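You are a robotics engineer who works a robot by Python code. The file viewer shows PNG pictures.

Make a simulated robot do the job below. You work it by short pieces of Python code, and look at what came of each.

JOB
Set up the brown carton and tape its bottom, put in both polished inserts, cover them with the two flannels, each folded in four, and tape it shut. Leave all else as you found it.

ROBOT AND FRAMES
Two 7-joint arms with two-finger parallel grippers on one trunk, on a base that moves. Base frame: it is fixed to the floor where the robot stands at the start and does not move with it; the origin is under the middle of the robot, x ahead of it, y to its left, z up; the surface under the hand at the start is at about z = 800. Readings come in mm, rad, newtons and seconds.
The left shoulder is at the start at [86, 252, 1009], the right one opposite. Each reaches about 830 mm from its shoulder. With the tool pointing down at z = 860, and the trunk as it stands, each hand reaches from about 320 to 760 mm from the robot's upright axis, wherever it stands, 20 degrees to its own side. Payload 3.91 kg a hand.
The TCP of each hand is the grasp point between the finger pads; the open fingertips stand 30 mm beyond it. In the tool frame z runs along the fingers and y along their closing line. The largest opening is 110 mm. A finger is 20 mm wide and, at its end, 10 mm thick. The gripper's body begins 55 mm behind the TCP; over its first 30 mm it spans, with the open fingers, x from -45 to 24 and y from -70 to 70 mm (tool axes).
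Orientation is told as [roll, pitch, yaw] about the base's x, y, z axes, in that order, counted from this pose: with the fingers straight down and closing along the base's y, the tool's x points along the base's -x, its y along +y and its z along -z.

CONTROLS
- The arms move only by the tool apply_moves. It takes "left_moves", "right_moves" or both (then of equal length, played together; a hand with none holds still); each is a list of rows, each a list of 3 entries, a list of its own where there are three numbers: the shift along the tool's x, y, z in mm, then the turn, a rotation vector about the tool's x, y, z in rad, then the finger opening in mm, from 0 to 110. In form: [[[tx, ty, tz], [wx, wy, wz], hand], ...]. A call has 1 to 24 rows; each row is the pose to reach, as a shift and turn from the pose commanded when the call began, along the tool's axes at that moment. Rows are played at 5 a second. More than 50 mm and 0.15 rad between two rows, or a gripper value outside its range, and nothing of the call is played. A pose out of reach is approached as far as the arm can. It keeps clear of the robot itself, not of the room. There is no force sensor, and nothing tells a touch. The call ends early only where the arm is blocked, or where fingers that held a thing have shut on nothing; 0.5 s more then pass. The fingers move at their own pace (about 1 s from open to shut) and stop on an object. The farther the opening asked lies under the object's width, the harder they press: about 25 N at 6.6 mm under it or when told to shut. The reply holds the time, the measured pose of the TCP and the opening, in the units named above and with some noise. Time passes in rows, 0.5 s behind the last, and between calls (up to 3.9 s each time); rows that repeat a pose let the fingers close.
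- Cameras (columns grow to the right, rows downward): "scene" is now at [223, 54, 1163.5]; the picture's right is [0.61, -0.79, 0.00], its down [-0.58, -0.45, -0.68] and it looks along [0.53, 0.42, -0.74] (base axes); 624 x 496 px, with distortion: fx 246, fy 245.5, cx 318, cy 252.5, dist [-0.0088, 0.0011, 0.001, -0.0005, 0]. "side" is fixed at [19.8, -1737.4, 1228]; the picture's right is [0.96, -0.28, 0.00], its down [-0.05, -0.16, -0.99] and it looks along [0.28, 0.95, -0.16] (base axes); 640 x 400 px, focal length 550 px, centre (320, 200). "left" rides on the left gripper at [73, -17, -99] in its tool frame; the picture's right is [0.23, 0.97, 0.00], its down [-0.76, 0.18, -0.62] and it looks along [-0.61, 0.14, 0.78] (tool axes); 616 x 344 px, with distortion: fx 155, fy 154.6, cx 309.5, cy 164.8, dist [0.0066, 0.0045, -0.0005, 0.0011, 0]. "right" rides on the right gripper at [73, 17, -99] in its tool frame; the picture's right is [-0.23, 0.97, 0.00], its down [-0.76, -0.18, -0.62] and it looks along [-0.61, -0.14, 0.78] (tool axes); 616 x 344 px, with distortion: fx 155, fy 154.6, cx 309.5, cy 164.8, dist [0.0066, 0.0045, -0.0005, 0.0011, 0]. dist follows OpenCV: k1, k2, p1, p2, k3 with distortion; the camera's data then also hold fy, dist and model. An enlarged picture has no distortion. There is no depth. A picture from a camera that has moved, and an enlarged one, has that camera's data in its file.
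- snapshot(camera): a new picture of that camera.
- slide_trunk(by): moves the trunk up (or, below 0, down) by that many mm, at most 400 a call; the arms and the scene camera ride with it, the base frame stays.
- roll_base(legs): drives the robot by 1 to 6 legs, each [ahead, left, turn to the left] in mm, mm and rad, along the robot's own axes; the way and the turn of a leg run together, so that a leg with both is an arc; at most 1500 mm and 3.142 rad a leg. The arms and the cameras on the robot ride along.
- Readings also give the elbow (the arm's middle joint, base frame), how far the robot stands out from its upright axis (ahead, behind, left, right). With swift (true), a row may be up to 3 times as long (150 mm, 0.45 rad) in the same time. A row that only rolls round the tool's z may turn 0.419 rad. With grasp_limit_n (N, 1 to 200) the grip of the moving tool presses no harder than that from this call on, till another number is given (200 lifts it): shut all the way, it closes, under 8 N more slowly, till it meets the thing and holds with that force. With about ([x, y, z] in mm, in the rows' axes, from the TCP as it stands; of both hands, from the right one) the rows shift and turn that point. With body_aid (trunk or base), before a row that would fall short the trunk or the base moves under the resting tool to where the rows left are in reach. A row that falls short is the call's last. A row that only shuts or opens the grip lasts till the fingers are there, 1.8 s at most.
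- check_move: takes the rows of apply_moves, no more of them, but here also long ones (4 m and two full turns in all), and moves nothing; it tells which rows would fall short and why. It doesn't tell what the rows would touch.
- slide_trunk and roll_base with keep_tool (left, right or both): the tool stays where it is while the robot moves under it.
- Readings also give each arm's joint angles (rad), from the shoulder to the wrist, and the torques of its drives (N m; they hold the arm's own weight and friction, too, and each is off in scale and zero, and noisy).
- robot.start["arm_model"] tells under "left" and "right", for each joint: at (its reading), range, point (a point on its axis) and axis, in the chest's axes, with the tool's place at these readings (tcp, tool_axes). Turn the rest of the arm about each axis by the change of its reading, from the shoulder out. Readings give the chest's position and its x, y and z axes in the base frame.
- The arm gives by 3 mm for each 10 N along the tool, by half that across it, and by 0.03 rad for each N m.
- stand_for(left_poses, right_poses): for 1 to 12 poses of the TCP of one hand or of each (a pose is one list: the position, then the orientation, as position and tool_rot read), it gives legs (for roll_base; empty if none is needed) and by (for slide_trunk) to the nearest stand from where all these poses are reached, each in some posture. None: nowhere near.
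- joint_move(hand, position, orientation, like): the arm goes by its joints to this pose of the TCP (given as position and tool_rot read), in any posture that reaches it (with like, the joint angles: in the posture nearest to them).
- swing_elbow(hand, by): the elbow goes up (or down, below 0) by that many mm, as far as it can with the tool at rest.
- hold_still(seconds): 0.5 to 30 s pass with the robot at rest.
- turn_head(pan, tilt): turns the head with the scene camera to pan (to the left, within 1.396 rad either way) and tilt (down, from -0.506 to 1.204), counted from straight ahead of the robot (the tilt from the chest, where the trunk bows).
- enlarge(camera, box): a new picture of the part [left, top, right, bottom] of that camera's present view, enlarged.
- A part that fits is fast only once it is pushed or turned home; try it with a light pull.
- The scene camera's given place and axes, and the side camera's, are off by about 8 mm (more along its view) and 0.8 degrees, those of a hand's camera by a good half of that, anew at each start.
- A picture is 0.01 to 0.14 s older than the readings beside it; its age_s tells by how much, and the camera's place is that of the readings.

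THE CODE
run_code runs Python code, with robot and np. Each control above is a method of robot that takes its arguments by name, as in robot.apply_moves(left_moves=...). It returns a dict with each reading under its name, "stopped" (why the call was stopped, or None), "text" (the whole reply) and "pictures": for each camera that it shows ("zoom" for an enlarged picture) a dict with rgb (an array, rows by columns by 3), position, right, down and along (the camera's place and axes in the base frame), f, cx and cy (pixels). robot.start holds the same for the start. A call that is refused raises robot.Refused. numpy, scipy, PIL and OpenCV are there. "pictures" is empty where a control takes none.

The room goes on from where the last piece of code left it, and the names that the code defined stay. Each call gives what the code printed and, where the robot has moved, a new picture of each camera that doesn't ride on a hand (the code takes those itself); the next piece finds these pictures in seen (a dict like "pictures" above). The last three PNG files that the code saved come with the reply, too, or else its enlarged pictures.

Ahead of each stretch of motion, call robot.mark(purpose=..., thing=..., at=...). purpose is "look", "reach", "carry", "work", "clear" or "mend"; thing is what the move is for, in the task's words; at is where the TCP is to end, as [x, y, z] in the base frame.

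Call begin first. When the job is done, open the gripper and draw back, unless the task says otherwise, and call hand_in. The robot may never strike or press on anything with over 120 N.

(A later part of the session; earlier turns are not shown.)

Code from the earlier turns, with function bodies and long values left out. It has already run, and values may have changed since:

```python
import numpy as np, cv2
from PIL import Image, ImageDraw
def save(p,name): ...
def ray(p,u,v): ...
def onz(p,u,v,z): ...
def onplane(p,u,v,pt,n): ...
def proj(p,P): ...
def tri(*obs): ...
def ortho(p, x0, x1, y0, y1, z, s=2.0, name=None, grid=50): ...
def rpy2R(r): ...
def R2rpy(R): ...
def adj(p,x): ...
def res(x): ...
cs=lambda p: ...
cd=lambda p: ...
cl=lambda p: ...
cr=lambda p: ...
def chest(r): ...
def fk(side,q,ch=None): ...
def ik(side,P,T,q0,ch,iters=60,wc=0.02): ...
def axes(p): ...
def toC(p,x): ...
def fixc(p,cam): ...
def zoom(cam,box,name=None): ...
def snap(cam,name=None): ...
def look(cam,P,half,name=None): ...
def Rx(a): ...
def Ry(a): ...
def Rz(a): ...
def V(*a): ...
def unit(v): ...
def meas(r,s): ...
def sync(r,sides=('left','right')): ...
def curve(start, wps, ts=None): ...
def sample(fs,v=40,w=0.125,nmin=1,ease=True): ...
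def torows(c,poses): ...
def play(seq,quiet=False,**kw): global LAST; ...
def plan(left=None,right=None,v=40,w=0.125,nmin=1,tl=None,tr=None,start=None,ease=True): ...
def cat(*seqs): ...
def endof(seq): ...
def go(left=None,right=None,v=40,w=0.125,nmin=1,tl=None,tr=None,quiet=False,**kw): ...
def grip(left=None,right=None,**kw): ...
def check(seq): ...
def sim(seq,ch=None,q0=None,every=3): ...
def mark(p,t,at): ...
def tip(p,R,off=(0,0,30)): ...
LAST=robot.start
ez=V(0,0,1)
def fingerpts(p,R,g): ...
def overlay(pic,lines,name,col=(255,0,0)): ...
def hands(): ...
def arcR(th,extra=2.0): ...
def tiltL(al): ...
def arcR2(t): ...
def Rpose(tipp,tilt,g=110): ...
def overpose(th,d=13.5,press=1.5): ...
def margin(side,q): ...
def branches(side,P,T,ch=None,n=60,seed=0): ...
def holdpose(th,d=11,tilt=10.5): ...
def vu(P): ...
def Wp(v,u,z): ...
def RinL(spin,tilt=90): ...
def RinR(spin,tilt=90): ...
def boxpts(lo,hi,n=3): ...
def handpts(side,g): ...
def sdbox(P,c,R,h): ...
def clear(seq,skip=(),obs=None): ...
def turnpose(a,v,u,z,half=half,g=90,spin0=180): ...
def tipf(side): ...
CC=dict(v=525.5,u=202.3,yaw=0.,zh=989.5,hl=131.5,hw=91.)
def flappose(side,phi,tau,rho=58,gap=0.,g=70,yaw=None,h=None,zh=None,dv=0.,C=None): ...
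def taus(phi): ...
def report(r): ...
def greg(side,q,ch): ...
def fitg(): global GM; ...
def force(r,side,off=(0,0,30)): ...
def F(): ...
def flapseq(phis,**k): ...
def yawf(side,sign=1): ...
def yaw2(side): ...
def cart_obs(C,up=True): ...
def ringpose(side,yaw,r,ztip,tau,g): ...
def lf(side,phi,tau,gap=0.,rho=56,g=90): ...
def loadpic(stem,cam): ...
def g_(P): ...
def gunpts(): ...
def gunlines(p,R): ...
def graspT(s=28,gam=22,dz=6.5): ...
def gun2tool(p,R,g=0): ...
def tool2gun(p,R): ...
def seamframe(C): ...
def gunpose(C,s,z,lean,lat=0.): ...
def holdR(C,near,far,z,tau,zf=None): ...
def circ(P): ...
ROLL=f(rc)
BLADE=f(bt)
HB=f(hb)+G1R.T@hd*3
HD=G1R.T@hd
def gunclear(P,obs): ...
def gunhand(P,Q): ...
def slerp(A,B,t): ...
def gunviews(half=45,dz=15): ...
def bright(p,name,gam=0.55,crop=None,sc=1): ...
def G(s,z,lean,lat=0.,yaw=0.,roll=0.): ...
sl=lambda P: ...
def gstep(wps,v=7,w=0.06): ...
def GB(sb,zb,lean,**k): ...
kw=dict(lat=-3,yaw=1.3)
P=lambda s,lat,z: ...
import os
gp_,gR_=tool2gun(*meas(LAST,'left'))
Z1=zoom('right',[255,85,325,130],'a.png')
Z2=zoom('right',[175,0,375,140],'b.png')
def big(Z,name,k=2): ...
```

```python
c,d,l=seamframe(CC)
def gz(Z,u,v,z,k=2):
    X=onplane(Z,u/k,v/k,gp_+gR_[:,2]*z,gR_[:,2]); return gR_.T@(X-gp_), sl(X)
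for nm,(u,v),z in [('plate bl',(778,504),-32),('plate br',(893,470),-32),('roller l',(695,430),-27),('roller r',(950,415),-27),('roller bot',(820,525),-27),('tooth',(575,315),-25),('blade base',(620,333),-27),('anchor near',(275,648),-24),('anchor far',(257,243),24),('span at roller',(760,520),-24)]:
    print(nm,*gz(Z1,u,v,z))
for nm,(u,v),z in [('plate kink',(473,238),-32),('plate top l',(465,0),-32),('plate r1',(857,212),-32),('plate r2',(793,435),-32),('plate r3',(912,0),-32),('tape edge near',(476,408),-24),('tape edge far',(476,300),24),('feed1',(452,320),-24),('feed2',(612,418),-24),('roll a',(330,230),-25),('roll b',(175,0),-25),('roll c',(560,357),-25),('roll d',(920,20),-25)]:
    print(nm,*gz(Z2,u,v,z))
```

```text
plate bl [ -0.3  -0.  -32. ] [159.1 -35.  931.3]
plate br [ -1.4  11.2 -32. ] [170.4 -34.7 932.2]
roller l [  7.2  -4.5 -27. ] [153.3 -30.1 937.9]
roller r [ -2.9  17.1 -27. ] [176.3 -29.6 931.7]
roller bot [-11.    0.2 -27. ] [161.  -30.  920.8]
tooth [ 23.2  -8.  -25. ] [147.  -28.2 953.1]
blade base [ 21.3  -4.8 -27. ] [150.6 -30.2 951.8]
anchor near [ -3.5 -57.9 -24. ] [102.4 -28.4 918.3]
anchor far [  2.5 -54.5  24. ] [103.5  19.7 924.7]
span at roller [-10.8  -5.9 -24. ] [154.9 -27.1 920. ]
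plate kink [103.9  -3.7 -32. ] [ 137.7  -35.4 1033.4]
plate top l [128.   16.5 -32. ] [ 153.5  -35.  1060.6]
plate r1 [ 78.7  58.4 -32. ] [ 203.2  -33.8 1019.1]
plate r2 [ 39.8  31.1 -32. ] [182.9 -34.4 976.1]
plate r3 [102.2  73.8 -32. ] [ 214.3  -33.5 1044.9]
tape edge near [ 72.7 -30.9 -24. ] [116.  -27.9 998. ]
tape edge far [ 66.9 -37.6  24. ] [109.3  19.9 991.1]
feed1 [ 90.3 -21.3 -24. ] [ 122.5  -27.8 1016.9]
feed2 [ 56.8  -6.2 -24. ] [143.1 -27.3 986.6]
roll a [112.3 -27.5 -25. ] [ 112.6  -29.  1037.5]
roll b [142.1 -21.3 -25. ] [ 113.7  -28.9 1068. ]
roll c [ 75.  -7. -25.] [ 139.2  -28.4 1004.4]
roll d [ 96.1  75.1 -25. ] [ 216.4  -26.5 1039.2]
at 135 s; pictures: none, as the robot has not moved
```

```python
TL=GB(114,960,0,**kw); TR=holdR(CC,(58,-112),(158,-112),995,60)
seq=plan(left=[TL],right=[TR],v=22,w=0.08)
sim(seq,every=2)
mark('work','tape: bring the blade onto the tail to cut it',TL[0])
r=play(seq); F()
gp_,gR_=tool2gun(*meas(LAST,'left')); print(sl(gp_))
Z1=look('right',gp_+gR_@V(20,-10,-25),30); big(Z1,'a.png')
Z2=look('right',gp_+gR_@V(40,-10,-25),80); big(Z2,'b.png')
Z3=look('side',gp_+V(-15,0,20),55,'c.png')
print(sl(Z1['position']))
```

```text
left 0 p [ 720.  274. 1117.] err 0 0.00 [1.56, 0.16, -0.98, 1.12, -0.56, 0.54, -0.95] elbow [ 398.  613. 1026.] wrist [ 654.  447. 1075.]
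left 2 p [ 720.  274. 1111.] err 0 0.00 [1.56, 0.17, -1.01, 1.14, -0.55, 0.5, -0.88] elbow [ 397.  617. 1026.] wrist [ 650.  446. 1071.]
left 4 p [ 720.  274. 1106.] err 0 0.00 [1.56, 0.18, -1.03, 1.16, -0.54, 0.48, -0.82] elbow [ 396.  620. 1026.] wrist [ 648.  446. 1068.]
right 0 p [ 683.  125. 1001.] err 0 0.00 [1.86, 0.78, -1.5, 1.1, -0.6, 1.35, -1.52] elbow [ 423. -134. 1120.] wrist [ 715.  -36. 1096.]
right 2 p [ 650.  118. 1011.] err 0 0.00 [1.83, 0.9, -1.43, 1.3, -0.64, 1.3, -1.44] elbow [ 399. -165. 1118.] wrist [ 683.  -43. 1106.]
right 4 p [ 627.  114. 1018.] err 0 0.00 [1.79, 0.97, -1.37, 1.43, -0.68, 1.27, -1.39] elbow [ 382. -183. 1116.] wrist [ 660.  -48. 1113.]
rows 5
left at [ 719.3  274.2 1106.3] gap 22.0 dev [-0.2  0.   0.1] rotdev [ 0.7  1.3 -0.3] q [1.56, 0.18, -1.03, 1.16, -0.53, 0.48, -0.82]
right at [ 627.4  112.9 1018.3] gap 91.0 dev [ 0.6 -0.6  0. ] rotdev [1.6 1.3 1.6] q [1.92, 0.98, -1.57, 1.42, -0.56, 1.23, -1.46]
F ('left', array([ 0.3, -1.2, -5.1])) ('right', array([ 0.7, -2.6,  0.6]))
[126.3  -2.7 935.1]
[ 126.2 -183.5 1130.6]
at 137 s; pictures: scene, side, a.png, b.png, c.png
```

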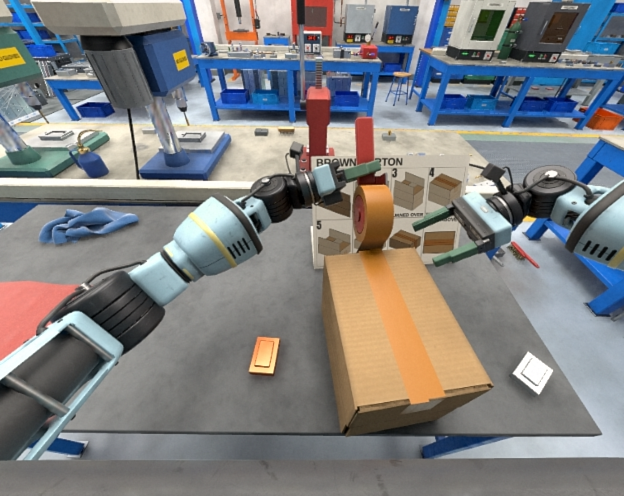

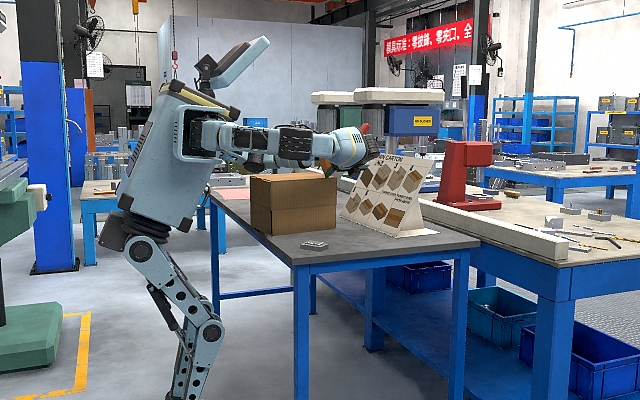

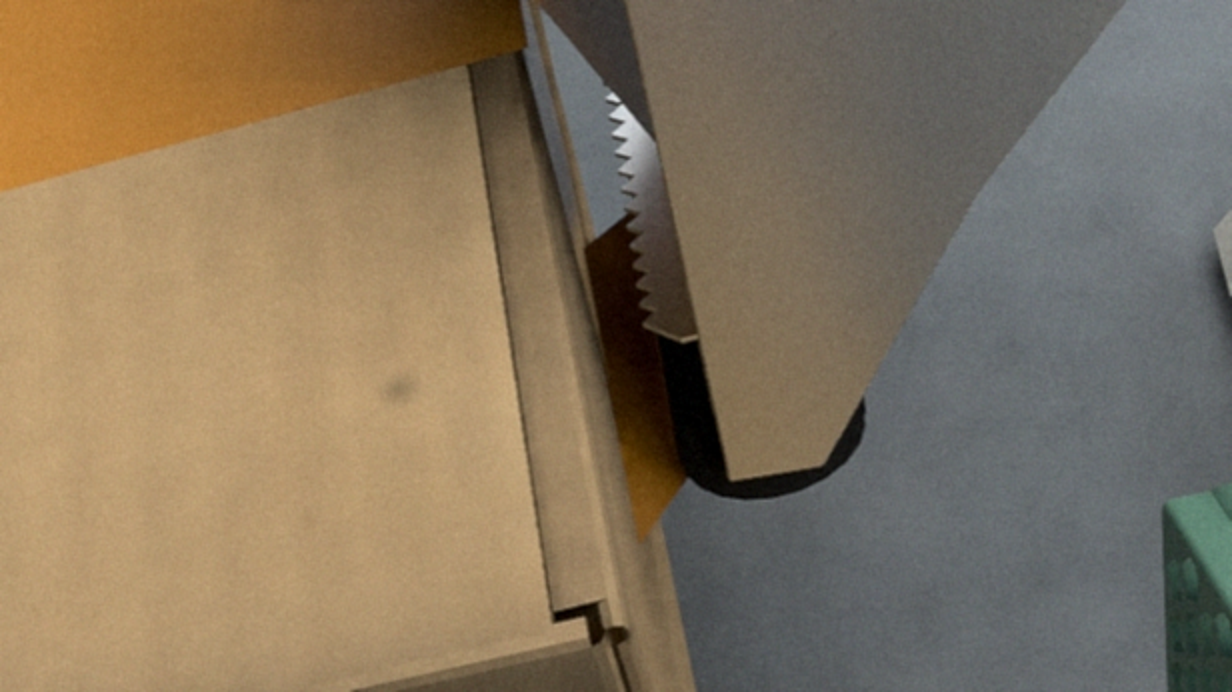

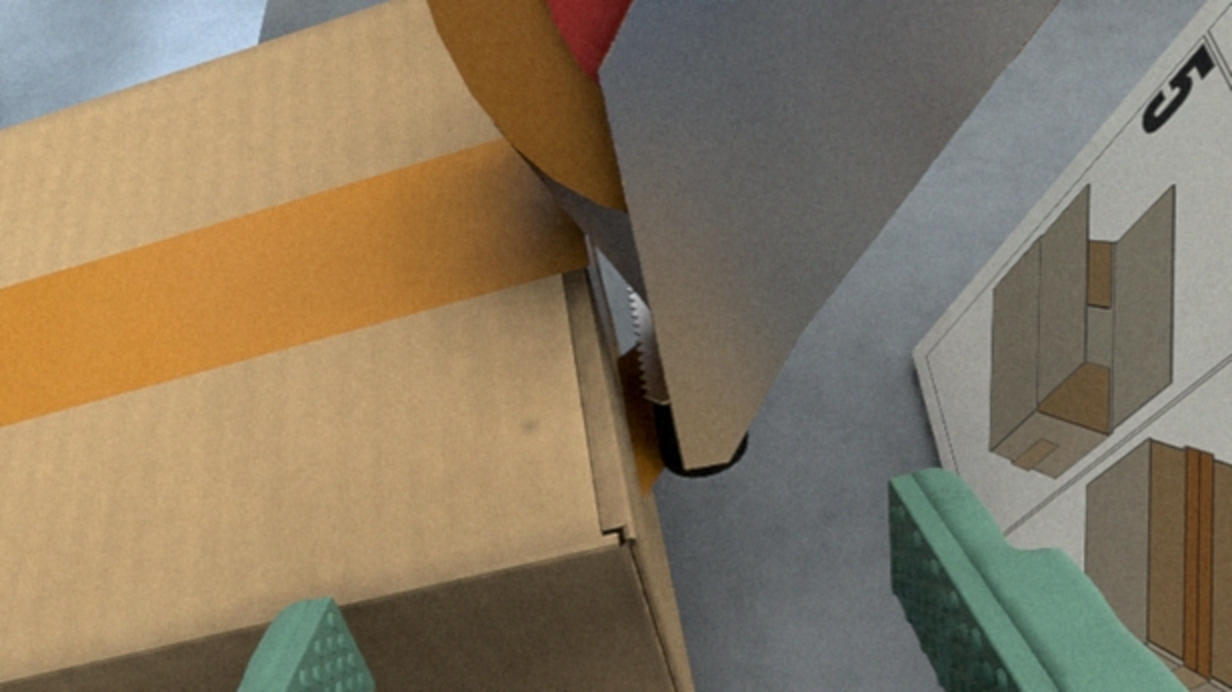

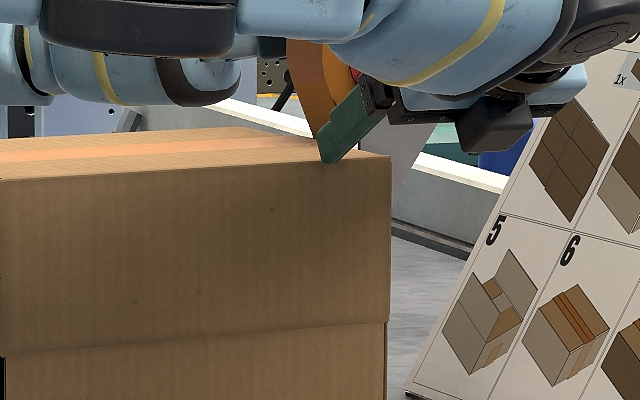

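```python
TL=GB(107,960,-2,**kw)
mark('work','tape: cut it with the blade',TL[0])
gstep([TL],v=4)
gp_,gR_=tool2gun(*meas(LAST,'left'))
Z1=look('right',gp_+gR_@V(20,-10,-25),30); big(Z1,'a.png')
Z2=look('right',gp_+gR_@V(40,-10,-25),80); big(Z2,'b.png')
```

```text
rows 5
left at [ 707.9  271.8 1109.9] gap 22.0 dev [ 0.3  0.2 -0.3] rotdev [0.9 4.  2.2] q [1.55, 0.21, -1.04, 1.23, -0.55, 0.44, -0.82]
right at [ 627.5  113.1 1018.3] gap 91.0 dev [ 0.7 -0.4  0. ] rotdev [1.6 1.3 1.6] q [1.92, 0.98, -1.57, 1.42, -0.56, 1.23, -1.46]
F ('left', array([ 0.6, -0.1, -4.9])) ('right', array([ 0.2, -1.6, -0.7]))
roller [120.3  -2.8 935.4] t7 [0.05, 0.14]
at 139 s; pictures: scene, side, a.png, b.png
```

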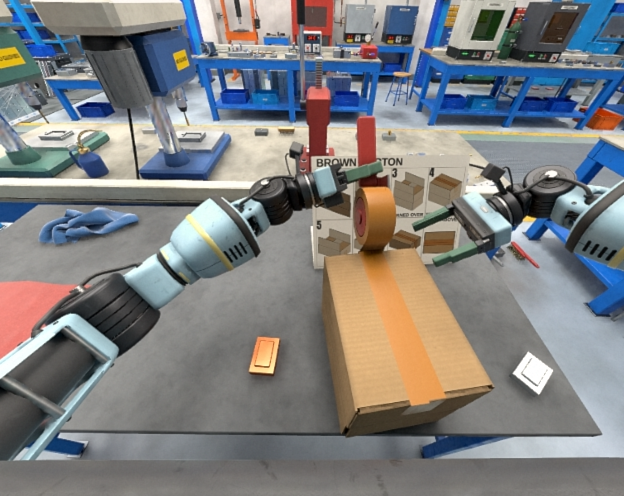

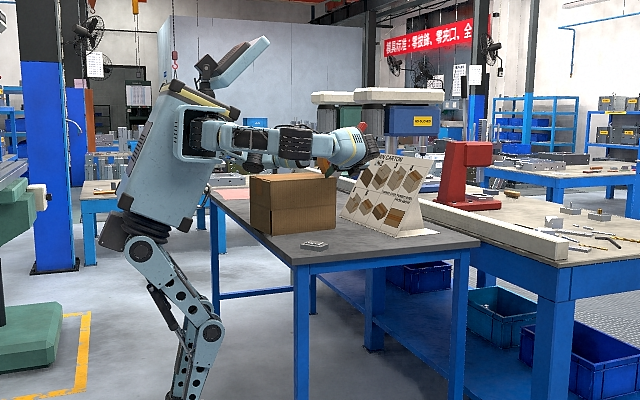

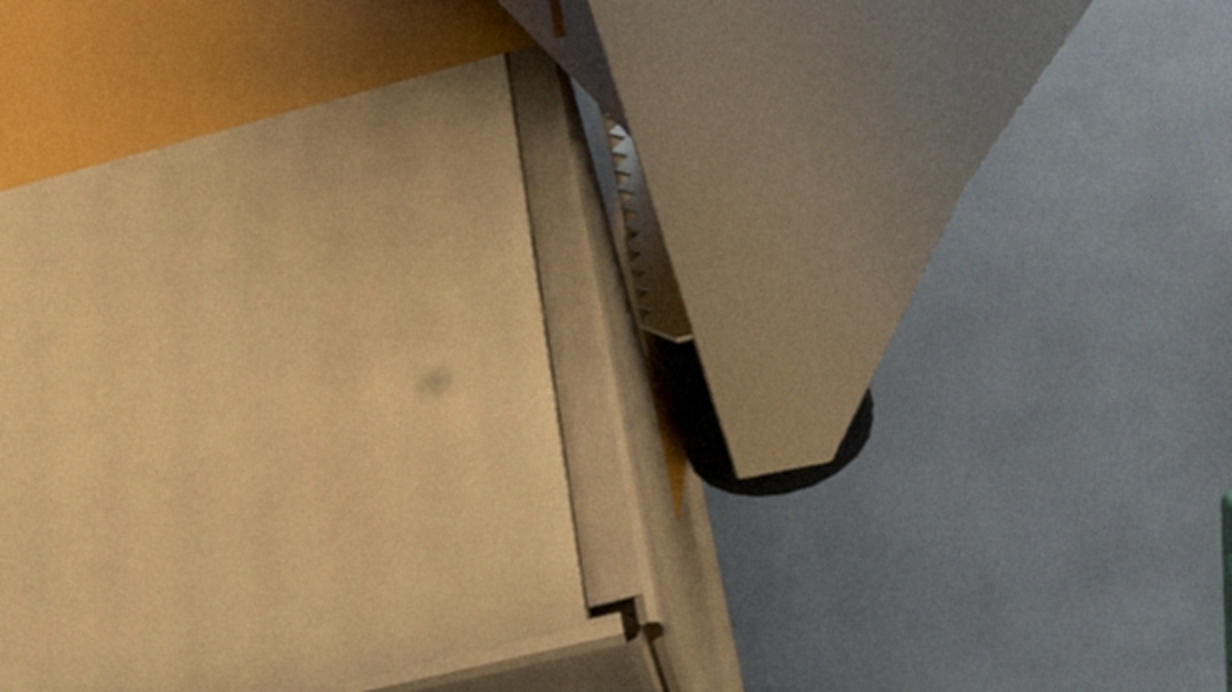

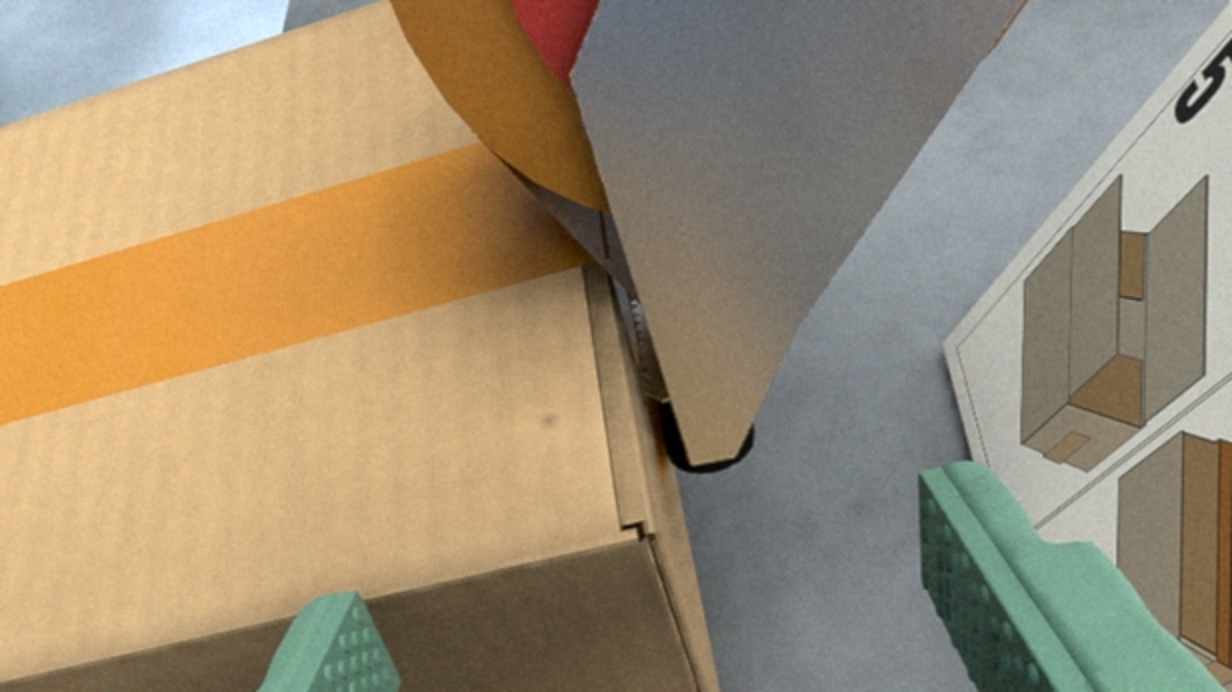

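```python
P1=holdR(CC,(25,-88),(121,-88),1008,54); PIN2=holdR(CC,(5,-72),(98,-72),991.5,50)
seq=plan(right=[P1,PIN2],v=18,w=0.08)
mark('reach','carton: hold it down for the cut',PIN2[0])
r=play(seq); F()
Z2=snap('right'); big(Z2,'b.png')
```

```text
rows 6
left at [ 707.6  271.8 1109.9] gap 22.0 dev [-0.   0.2 -0.3] rotdev [0.4 3.6 3.5] q [1.55, 0.21, -1.04, 1.23, -0.55, 0.44, -0.82]
right at [ 562.9  145.  1022.3] gap 85.0 dev [ 0.4 -0.8  4. ] rotdev [10.5  0.2 -4.5] q [2.04, 1.07, -1.66, 1.79, -0.77, 1.06, -1.18]
F ('left', array([ 1.2, -1. , -4.8])) ('right', array([-0.7, -3.6, 10.7]))
at 140 s; pictures: scene, side, b.png
```

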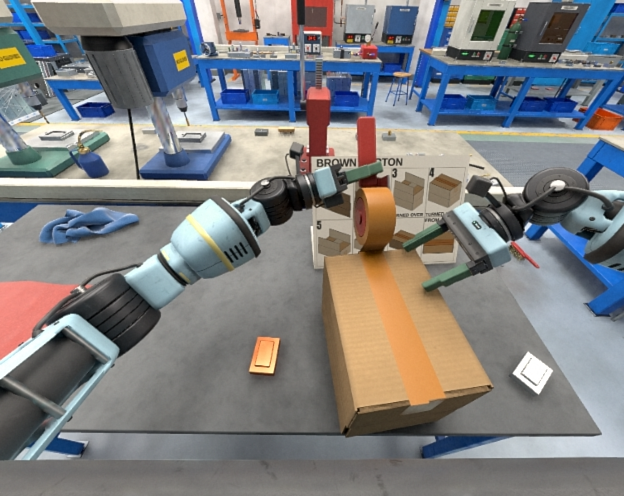

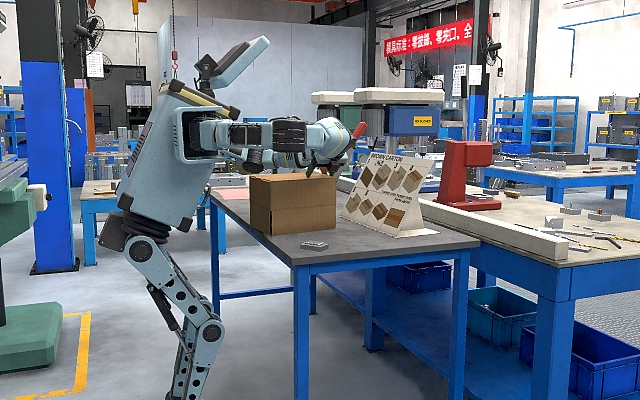

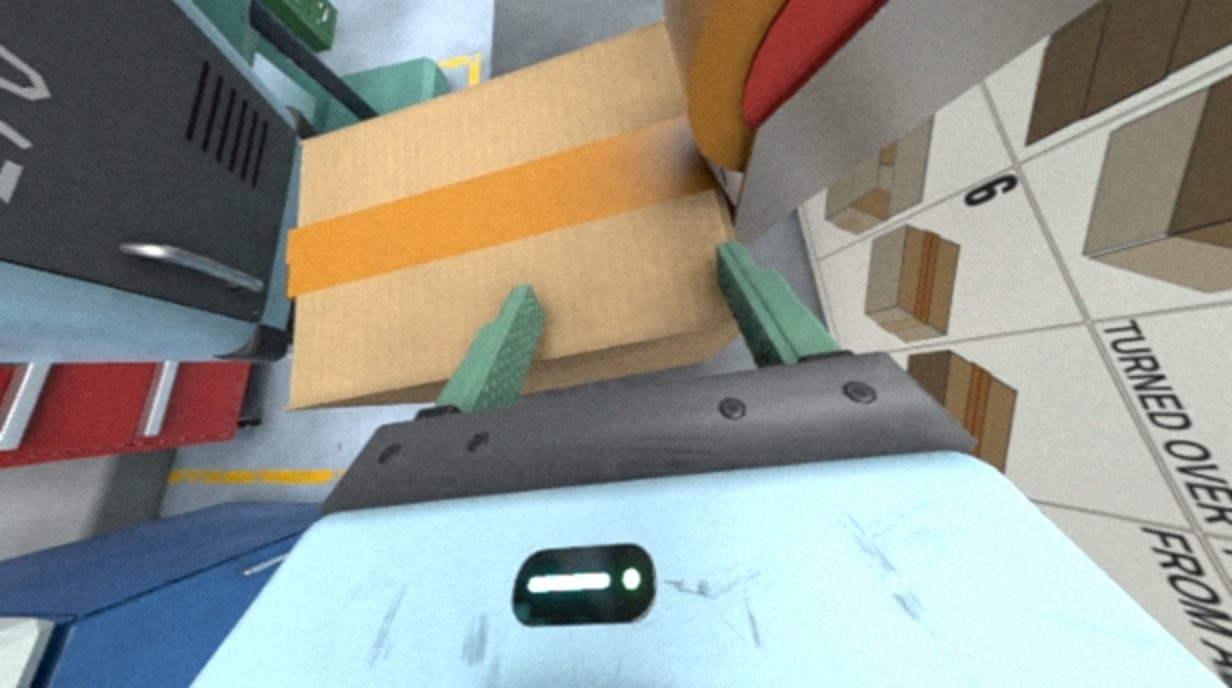

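```python
Zbefore=zoom('right',[320,50,400,140])
TL=GB(101,961,-1.5,**kw)
mark('work','tape: cut it with the blade',TL[0])
gstep([TL],v=4)
Z1=zoom('right',[320,50,400,140]); big(Zbefore,'a.png'); big(Z1,'b.png')
gp_,gR_=tool2gun(*meas(LAST,'left')); Z3=look('side',gp_+V(-15,0,20),55,'c.png')
```

```text
rows 2
left at [ 703.7  272.3 1109.9] gap 22.0 dev [ 0.7  1.6 -0.3] rotdev [ -1.2 -10.    6.6] q [1.54, 0.22, -1.03, 1.25, -0.55, 0.43, -0.83]
right at [ 563.   145.3 1022.3] gap 85.0 dev [ 0.5 -0.5  4. ] rotdev [12.6 -0.1 -5.3] q [2.04, 1.07, -1.65, 1.79, -0.77, 1.06, -1.18]
F ('left', array([ 2.8,  0.6, -4.9])) ('right', array([-0.4, -2. ,  9.3]))
roller [117.1  -2.8 935. ] t7 [0.56, 0.55]
at 141 s; pictures: scene, side, a.png, b.png, c.png
```

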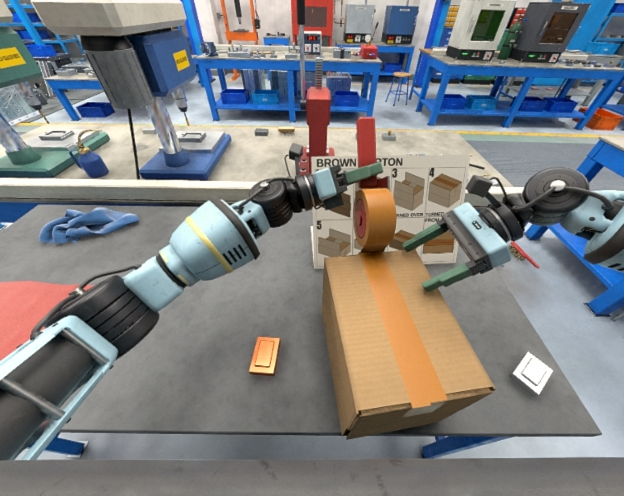

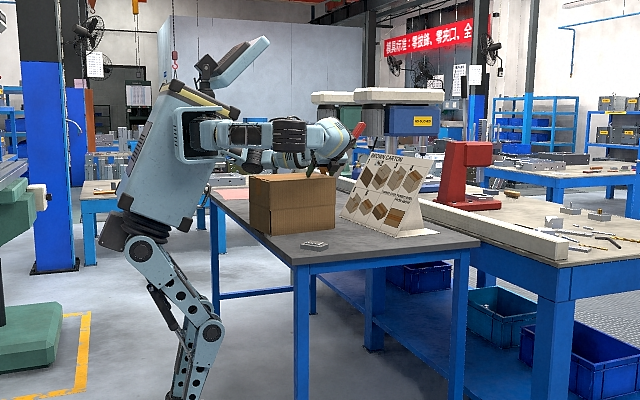

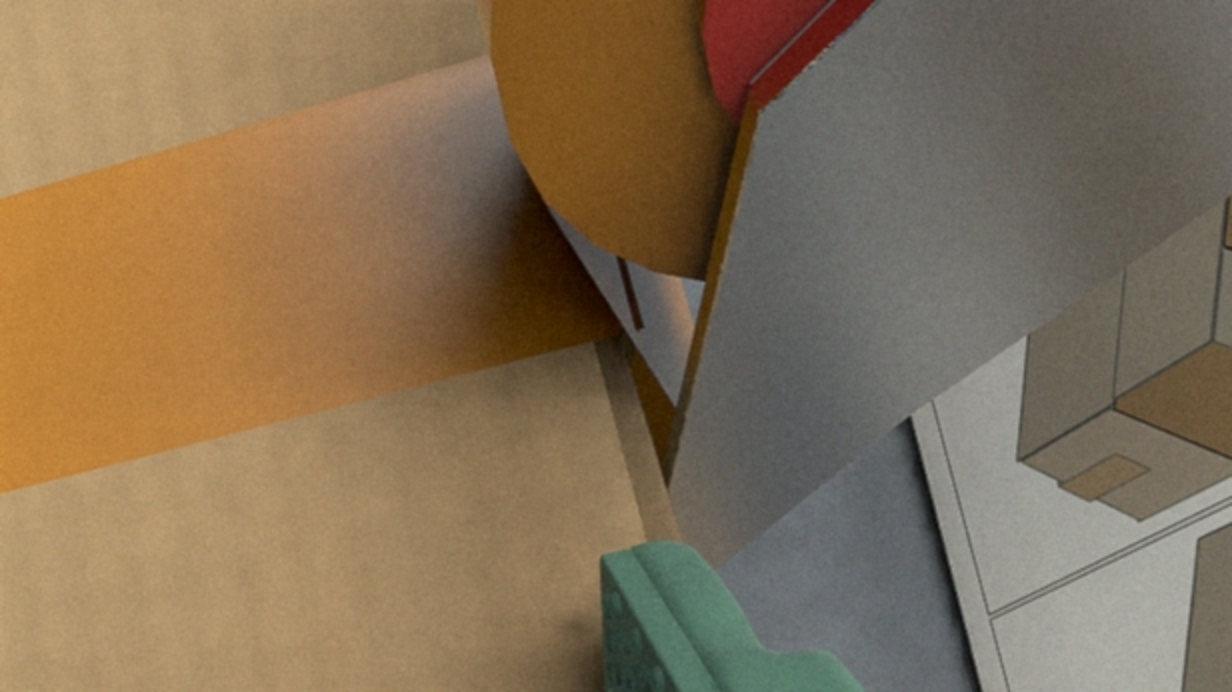

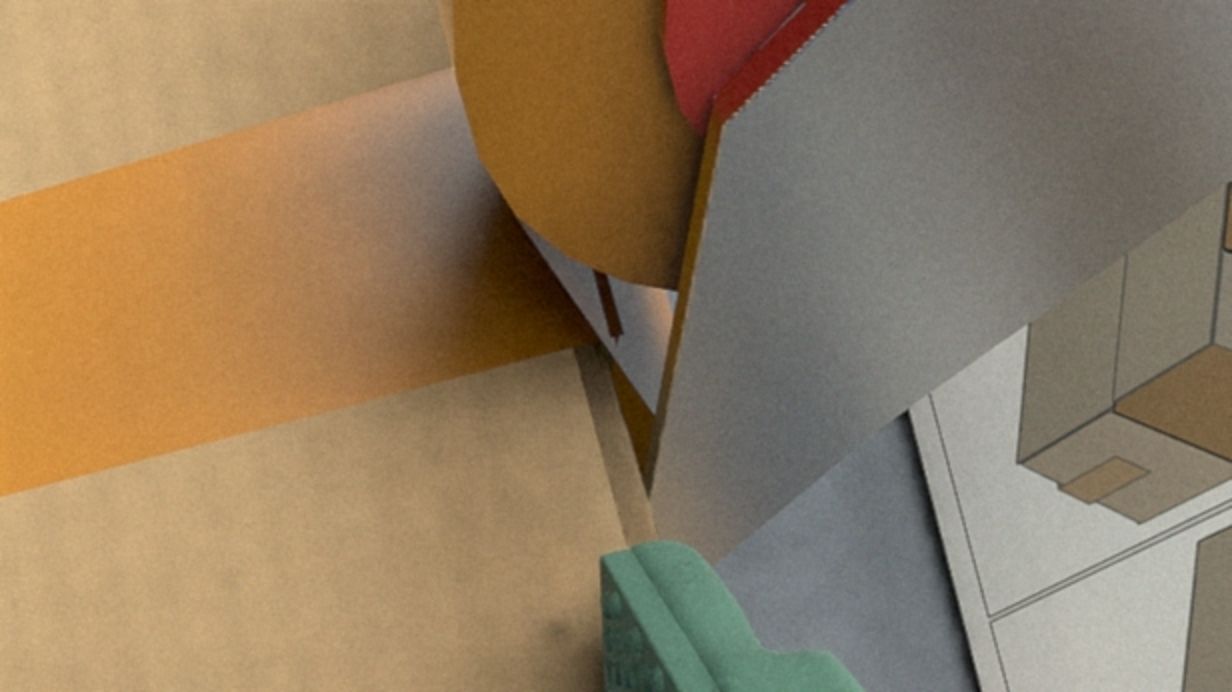

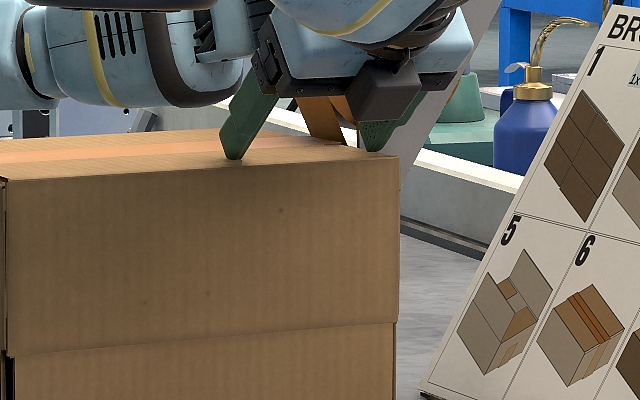

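```python
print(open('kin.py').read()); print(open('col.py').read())
ch=chest(LAST); print(ch)
for s_ in('left','right'):
    out=fk(s_,np.array(LAST[s_+'_joint angles']),ch); print([vu(p) for p in out[2]] if len(out)>2 else out)
print([ (j['range']) for j in robot.start['arm_model']['right']['joints']] if 'joints' in robot.start['arm_model']['right'] else robot.start['arm_model']['right'])
print(LAST['text'])
```

```text
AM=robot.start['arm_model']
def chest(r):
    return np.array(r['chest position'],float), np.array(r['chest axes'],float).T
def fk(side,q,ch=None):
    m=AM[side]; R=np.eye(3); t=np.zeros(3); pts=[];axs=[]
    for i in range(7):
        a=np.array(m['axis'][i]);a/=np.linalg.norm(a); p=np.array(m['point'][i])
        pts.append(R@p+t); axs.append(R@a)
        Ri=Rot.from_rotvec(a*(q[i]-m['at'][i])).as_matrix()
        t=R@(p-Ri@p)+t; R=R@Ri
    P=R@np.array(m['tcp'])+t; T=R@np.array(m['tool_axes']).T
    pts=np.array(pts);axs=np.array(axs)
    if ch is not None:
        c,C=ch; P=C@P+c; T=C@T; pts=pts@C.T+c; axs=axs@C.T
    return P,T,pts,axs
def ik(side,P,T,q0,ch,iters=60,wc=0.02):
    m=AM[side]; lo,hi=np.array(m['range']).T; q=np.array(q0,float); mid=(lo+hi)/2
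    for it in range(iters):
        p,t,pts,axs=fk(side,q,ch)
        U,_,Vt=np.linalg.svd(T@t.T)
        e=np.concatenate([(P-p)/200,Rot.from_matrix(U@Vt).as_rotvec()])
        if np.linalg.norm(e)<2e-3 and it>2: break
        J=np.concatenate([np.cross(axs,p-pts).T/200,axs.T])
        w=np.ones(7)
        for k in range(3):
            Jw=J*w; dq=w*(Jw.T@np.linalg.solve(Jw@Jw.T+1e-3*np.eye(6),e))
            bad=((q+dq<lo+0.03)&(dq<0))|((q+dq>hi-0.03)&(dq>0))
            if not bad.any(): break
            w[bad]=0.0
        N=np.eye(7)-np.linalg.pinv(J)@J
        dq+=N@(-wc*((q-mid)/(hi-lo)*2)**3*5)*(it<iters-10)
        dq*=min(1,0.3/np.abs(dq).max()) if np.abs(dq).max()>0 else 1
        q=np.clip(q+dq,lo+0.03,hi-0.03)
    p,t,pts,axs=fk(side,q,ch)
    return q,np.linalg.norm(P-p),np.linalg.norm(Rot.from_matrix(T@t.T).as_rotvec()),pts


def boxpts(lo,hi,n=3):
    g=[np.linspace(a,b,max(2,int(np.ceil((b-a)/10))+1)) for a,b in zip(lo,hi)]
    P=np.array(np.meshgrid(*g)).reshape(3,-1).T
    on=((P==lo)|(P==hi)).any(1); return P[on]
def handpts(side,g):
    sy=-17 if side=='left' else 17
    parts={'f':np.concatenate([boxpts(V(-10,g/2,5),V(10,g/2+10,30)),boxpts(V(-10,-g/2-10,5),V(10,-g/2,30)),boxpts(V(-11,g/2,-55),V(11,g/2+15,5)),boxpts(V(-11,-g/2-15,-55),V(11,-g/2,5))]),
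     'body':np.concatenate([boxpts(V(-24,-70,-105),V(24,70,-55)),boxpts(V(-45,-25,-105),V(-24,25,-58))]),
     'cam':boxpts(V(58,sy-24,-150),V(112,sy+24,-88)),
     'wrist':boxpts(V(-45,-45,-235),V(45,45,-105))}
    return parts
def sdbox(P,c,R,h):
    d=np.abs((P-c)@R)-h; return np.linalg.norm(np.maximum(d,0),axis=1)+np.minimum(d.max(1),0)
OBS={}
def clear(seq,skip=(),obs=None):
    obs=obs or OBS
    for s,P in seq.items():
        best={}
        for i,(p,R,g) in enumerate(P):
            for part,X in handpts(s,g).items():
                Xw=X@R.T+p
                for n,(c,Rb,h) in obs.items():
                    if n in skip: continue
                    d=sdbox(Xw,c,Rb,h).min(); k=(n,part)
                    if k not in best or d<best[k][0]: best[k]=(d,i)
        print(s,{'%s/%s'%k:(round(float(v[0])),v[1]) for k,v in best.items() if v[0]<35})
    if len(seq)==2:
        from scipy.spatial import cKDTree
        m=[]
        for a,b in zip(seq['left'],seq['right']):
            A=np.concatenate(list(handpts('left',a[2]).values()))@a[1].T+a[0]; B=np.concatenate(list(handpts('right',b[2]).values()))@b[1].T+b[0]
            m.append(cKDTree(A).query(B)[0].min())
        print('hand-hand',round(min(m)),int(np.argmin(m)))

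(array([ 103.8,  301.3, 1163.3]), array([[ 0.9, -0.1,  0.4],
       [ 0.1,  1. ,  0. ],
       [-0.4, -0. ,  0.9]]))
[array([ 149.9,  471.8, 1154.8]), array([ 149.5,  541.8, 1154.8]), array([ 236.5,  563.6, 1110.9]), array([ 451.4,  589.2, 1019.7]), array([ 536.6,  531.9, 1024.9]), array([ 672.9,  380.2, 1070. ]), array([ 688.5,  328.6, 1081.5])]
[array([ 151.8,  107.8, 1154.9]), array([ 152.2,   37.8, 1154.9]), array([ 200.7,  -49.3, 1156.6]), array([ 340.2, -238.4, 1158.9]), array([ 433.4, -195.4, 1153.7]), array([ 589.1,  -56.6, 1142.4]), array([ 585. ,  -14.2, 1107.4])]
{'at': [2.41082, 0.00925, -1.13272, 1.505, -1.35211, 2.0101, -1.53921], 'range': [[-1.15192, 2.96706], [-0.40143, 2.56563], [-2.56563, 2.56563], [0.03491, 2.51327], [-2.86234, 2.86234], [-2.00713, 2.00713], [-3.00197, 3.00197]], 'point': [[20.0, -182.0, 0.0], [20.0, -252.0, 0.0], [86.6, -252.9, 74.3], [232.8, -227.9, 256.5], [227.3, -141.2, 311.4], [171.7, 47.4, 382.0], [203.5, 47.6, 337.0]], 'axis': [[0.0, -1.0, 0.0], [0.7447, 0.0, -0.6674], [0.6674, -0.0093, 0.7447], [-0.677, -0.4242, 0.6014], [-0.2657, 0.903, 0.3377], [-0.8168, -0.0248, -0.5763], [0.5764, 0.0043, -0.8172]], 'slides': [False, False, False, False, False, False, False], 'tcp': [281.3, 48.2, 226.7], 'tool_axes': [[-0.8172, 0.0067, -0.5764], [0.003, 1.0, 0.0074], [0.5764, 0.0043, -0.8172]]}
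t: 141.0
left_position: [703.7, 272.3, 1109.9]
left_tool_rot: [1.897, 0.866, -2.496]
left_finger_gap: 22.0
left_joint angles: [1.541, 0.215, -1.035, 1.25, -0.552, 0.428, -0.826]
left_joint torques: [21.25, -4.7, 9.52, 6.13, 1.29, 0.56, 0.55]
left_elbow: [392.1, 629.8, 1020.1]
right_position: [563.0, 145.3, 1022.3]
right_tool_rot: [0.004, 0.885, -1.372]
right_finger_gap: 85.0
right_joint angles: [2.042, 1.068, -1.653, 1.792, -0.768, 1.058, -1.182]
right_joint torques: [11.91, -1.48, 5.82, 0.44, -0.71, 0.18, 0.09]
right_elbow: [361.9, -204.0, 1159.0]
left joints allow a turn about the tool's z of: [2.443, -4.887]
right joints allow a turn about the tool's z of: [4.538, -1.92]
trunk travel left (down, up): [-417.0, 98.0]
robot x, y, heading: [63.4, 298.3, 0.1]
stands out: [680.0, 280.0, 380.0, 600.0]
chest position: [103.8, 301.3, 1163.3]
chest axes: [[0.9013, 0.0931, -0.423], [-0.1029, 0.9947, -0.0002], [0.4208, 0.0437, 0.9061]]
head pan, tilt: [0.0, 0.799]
at 141 s; pictures: none, as the robot has not moved
```

```python
c,d,l=seamframe(CC)
pr=snap('right'); ps=snap('scene')
def orthoS(p,z,s0,s1,l0,l1,k=3,name=None,C=None):
    c,d,l=seamframe(C or CC)
    ss=np.arange(s1,s0,-1/k); ls=np.arange(l1,l0,-1/k); S,L=np.meshgrid(ss,ls,indexing='ij')
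    X=c+S.reshape(-1,1)*d+L.reshape(-1,1)*l+ez*z
    uv=proj(p,X).astype(np.float32); uv[((X-p['position'])@np.array(p['along']))<=0]=-10; uv=uv.reshape(S.shape+(2,))
    I=Image.fromarray(cv2.remap(np.array(p['rgb']).astype(np.uint8),uv[...,0],uv[...,1],cv2.INTER_CUBIC)); D=ImageDraw.Draw(I,'RGBA')
    for x in range(int(np.ceil(s0/25))*25,int(s1)+1,25):
        D.line([(0,(s1-x)*k),(I.size[0],(s1-x)*k)],fill=(0,255,255,60)); D.text((2,(s1-x)*k-11),str(x),fill=(255,255,0,255))
    for y in range(int(np.ceil(l0/25))*25,int(l1)+1,25):
        D.line([((l1-y)*k,0),((l1-y)*k,I.size[1])],fill=(0,255,255,60)); D.text(((l1-y)*k+2,2),str(y),fill=(255,255,0,255))
    if name: I.save(name)
    return I
Zs=zoom('scene',[290,235,540,445])
A=orthoS(pr,995,-180,140,-120,120); B=orthoS(Zs,995,-180,140,-120,120)
I=Image.new('RGB',(A.size[0]*2,A.size[1])); I.paste(A,(0,0)); I.paste(B,(A.size[0],0)); I.save('a.png')
```

```text
at 141 s; pictures: a.png
```

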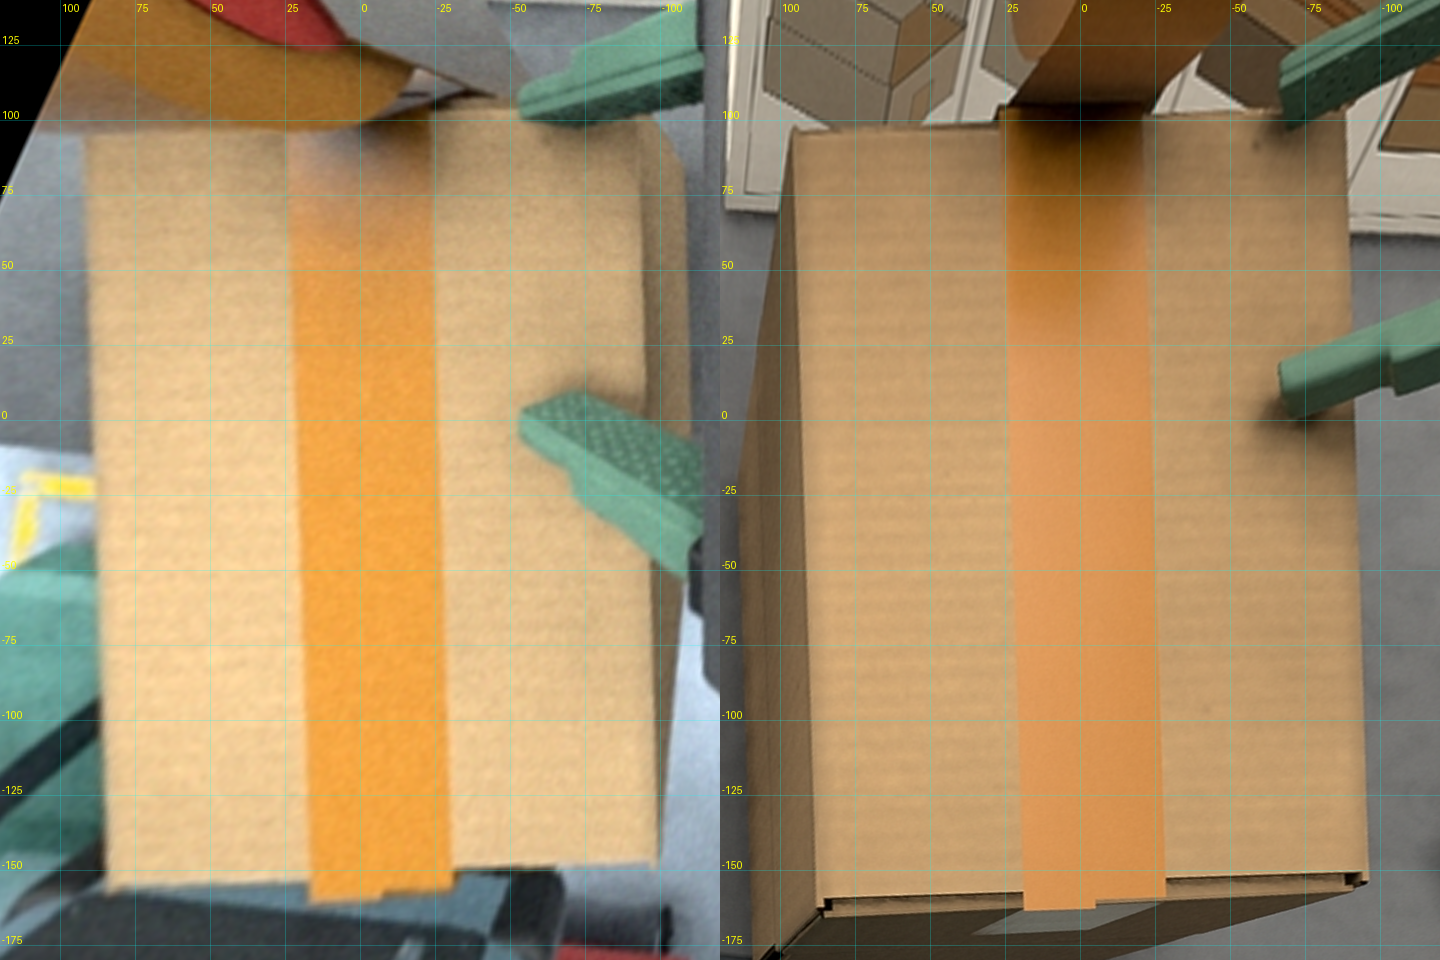

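```python
c,d,l=seamframe(CC)
def cbox(s,lat,yaw,z0=801.5,z1=995.5):
    c,d,l=seamframe(CC); R=Rz(yaw)@np.array([d,l,ez]).T
    return (c+d*s+l*lat+ez*(z0+z1)/2,R,V(132,92,(z1-z0)/2))
ob={'cart':cbox(-25,-3.5,1.5)}
for tau,near,far,z,zf in [(65,(-163,-18),(-70,-18),972,1010),(75,(-163,-18),(-70,-18),972,1012),(60,(-163,-18),(-72,0),972,1010),(70,(-164,-18),(-72,-8),972,1012)]:
    H=holdR(CC,near,far,z,tau,zf); 
    q,e_,er,pts=ik('right',H[0],H[1],LAST['right_joint angles'],chest(LAST),iters=120)
    print(tau,H[2],np.round(q,2),round(e_,1),round(er,3),'elbow',vu(pts[3]),'wrist',vu(pts[5]),np.linalg.norm(pts[5]-pts[1]))
    clear({'right':[H]},obs=ob); check({'right':[H]})
```

```text
65 90.46392387319939 [ 0.8  0.3  0.1  1.8 -1.2  2.  -1.3] 107.4 0.44 elbow [281.2 -75.7 868.3] wrist [ 555.9  -86.6 1008.8] 447.0054700218945
right {'cart/f': (2, 0), 'cart/body': (5, 0)}
right 1 every row is in reach
75 91.237344888139 [ 1.4  1.5 -1.4  2.4 -0.4  0.6 -2.1] 0.2 0.0 elbow [ 200.  -292.1 1131.3] wrist [ 397.3  -69.5 1048.8] 287.87615526092355
right {'cart/f': (1, 0), 'cart/body': (4, 0)}
right 1 every row is in reach
60 90.24470060806206 [ 0.9  0.4 -0.1  1.8 -1.1  1.9 -1.3] 98.4 0.398 elbow [306.4 -95.1 890. ] wrist [ 574.   -53.3 1038.2] 447.01702763963067
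right {'cart/f': (1, 0), 'cart/body': (4, 0)}
right 1 every row is in reach
70 90.81666528902846 [ 1.6  1.5 -1.5  2.4 -0.5  0.7 -1.9] 0.2 0.001 elbow [ 215.2 -289.4 1130. ] wrist [ 410.4  -59.5 1064.3] 290.42510530789326
right {'cart/f': (2, 0), 'cart/body': (2, 0)}
right 1 every row is in reach
at 141 s; pictures: scene, side
```

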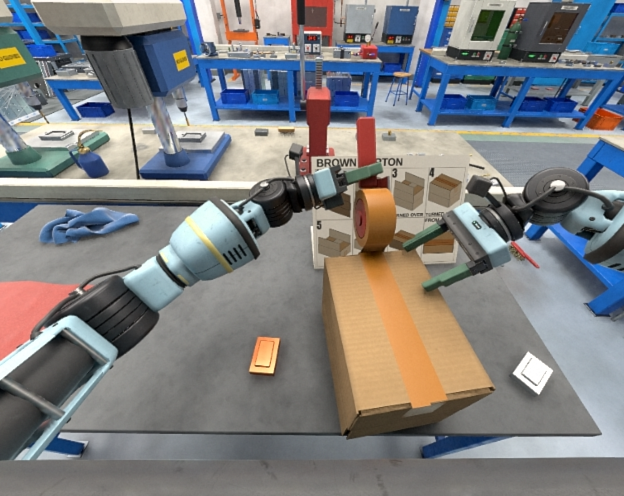

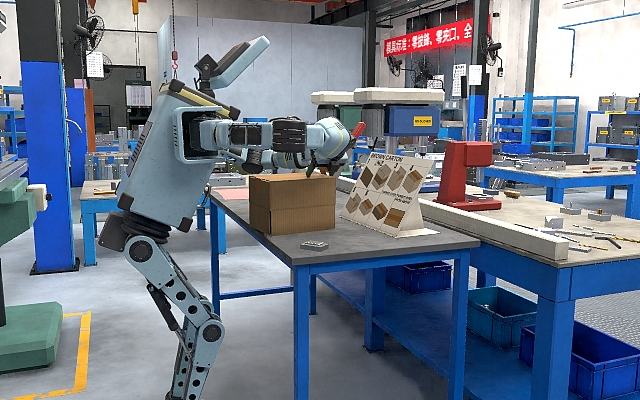

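```python
Z1=zoom('right',[345,80,385,125]); big(Z1,'a.png')
gp_,gR_=tool2gun(*meas(LAST,'left')); gp2=gp_+d*6
overlay(Z1,gunlines(gp2,gR_)[:5],'b.png')
print(sl(Z1['position']))
```

```text
[  69.1 -120.  1140.8]
at 141 s; pictures: a.png, b.png
```

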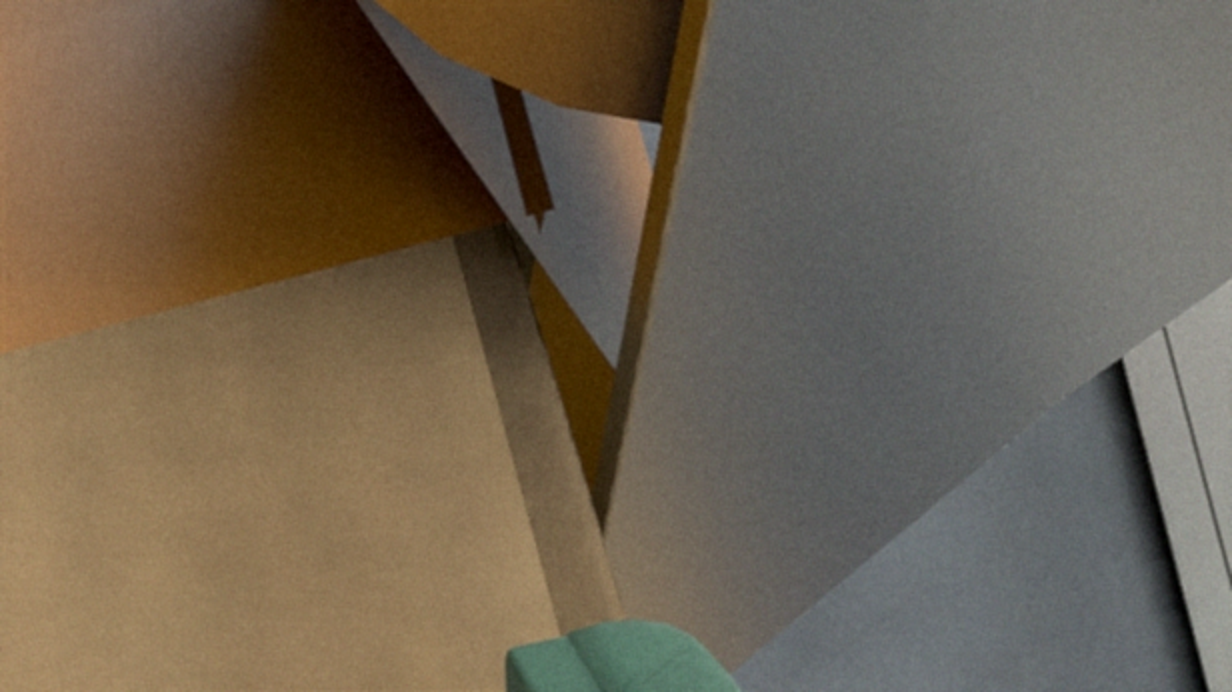

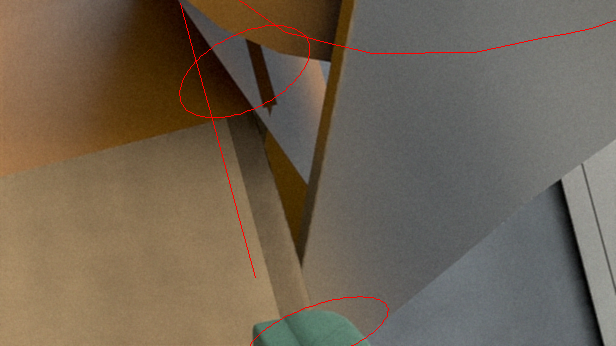

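```python
def backR(s,z=975,lat=-24,tau=60): return holdR(CC,(s,lat),(s+92,lat+4),z,tau,z+38)
W1=holdR(CC,(-25,-66),(68,-66),1012,52,1016)
W2=backR(-160,1010,-30,57); W3=backR(-172,988); W4=backR(-166,975)
seq=plan(right=[W1,W2,W3,W4],v=36,w=0.11)
n=len(seq['right']); TL=GB(105,961,-1,**kw); seq['left']=[TL]*n
clear({'right':seq['right'][1:]},obs=ob); clear(seq,obs={}); check(seq); sim({'right':seq['right']},every=2)
```

```text
right {'cart/f': (5, 6), 'cart/body': (14, 6)}
right {}
left {}
hand-hand 140 0
right 8 right hand would fall short: row 7 (row 7: joint 4 at its end (1 is at the shoulder); short by 30.0 mm and 0.052 rad; the last pose is in reach with the trunk moved by 50.0 mm; with body_aid the robot looks for a place from which the rows are in reach)
left 8 every row is in reach
right 0 p [ 548.  145. 1031.] err 0 0.00 [2.02, 1.11, -1.59, 1.86, -0.8, 1.06, -1.14] elbow [ 351. -213. 1156.] wrist [ 575.   -0. 1151.]
right 2 p [ 486.  145. 1046.] err 0 0.00 [1.92, 1.28, -1.47, 2.14, -0.84, 0.93, -1.14] elbow [ 303. -244. 1147.] wrist [ 503.   -9. 1155.]
right 4 p [ 421.  148. 1050.] err 0 0.00 [1.8, 1.46, -1.38, 2.4, -0.88, 0.77, -1.23] elbow [ 248. -266. 1147.] wrist [ 427.  -15. 1149.]
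right 5 p [ 388.  150. 1051.] err 19 0.08 [1.51, 1.48, -1.12, 2.4, -0.77, 0.8, -1.43] elbow [ 239. -269. 1139.] wrist [ 425.  -22. 1138.]
right 6 p [ 372.  153. 1026.] err 22 0.10 [1.17, 1.48, -0.92, 2.4, -0.72, 0.76, -1.61] elbow [ 232. -270. 1126.] wrist [ 419.  -25. 1099.]
right 7 p [ 378.  154. 1015.] err 18 0.08 [0.95, 1.44, -0.72, 2.4, -0.8, 0.75, -1.57] elbow [ 231. -268. 1112.] wrist [ 417.  -23. 1088.]
at 141 s; pictures: scene, side
```

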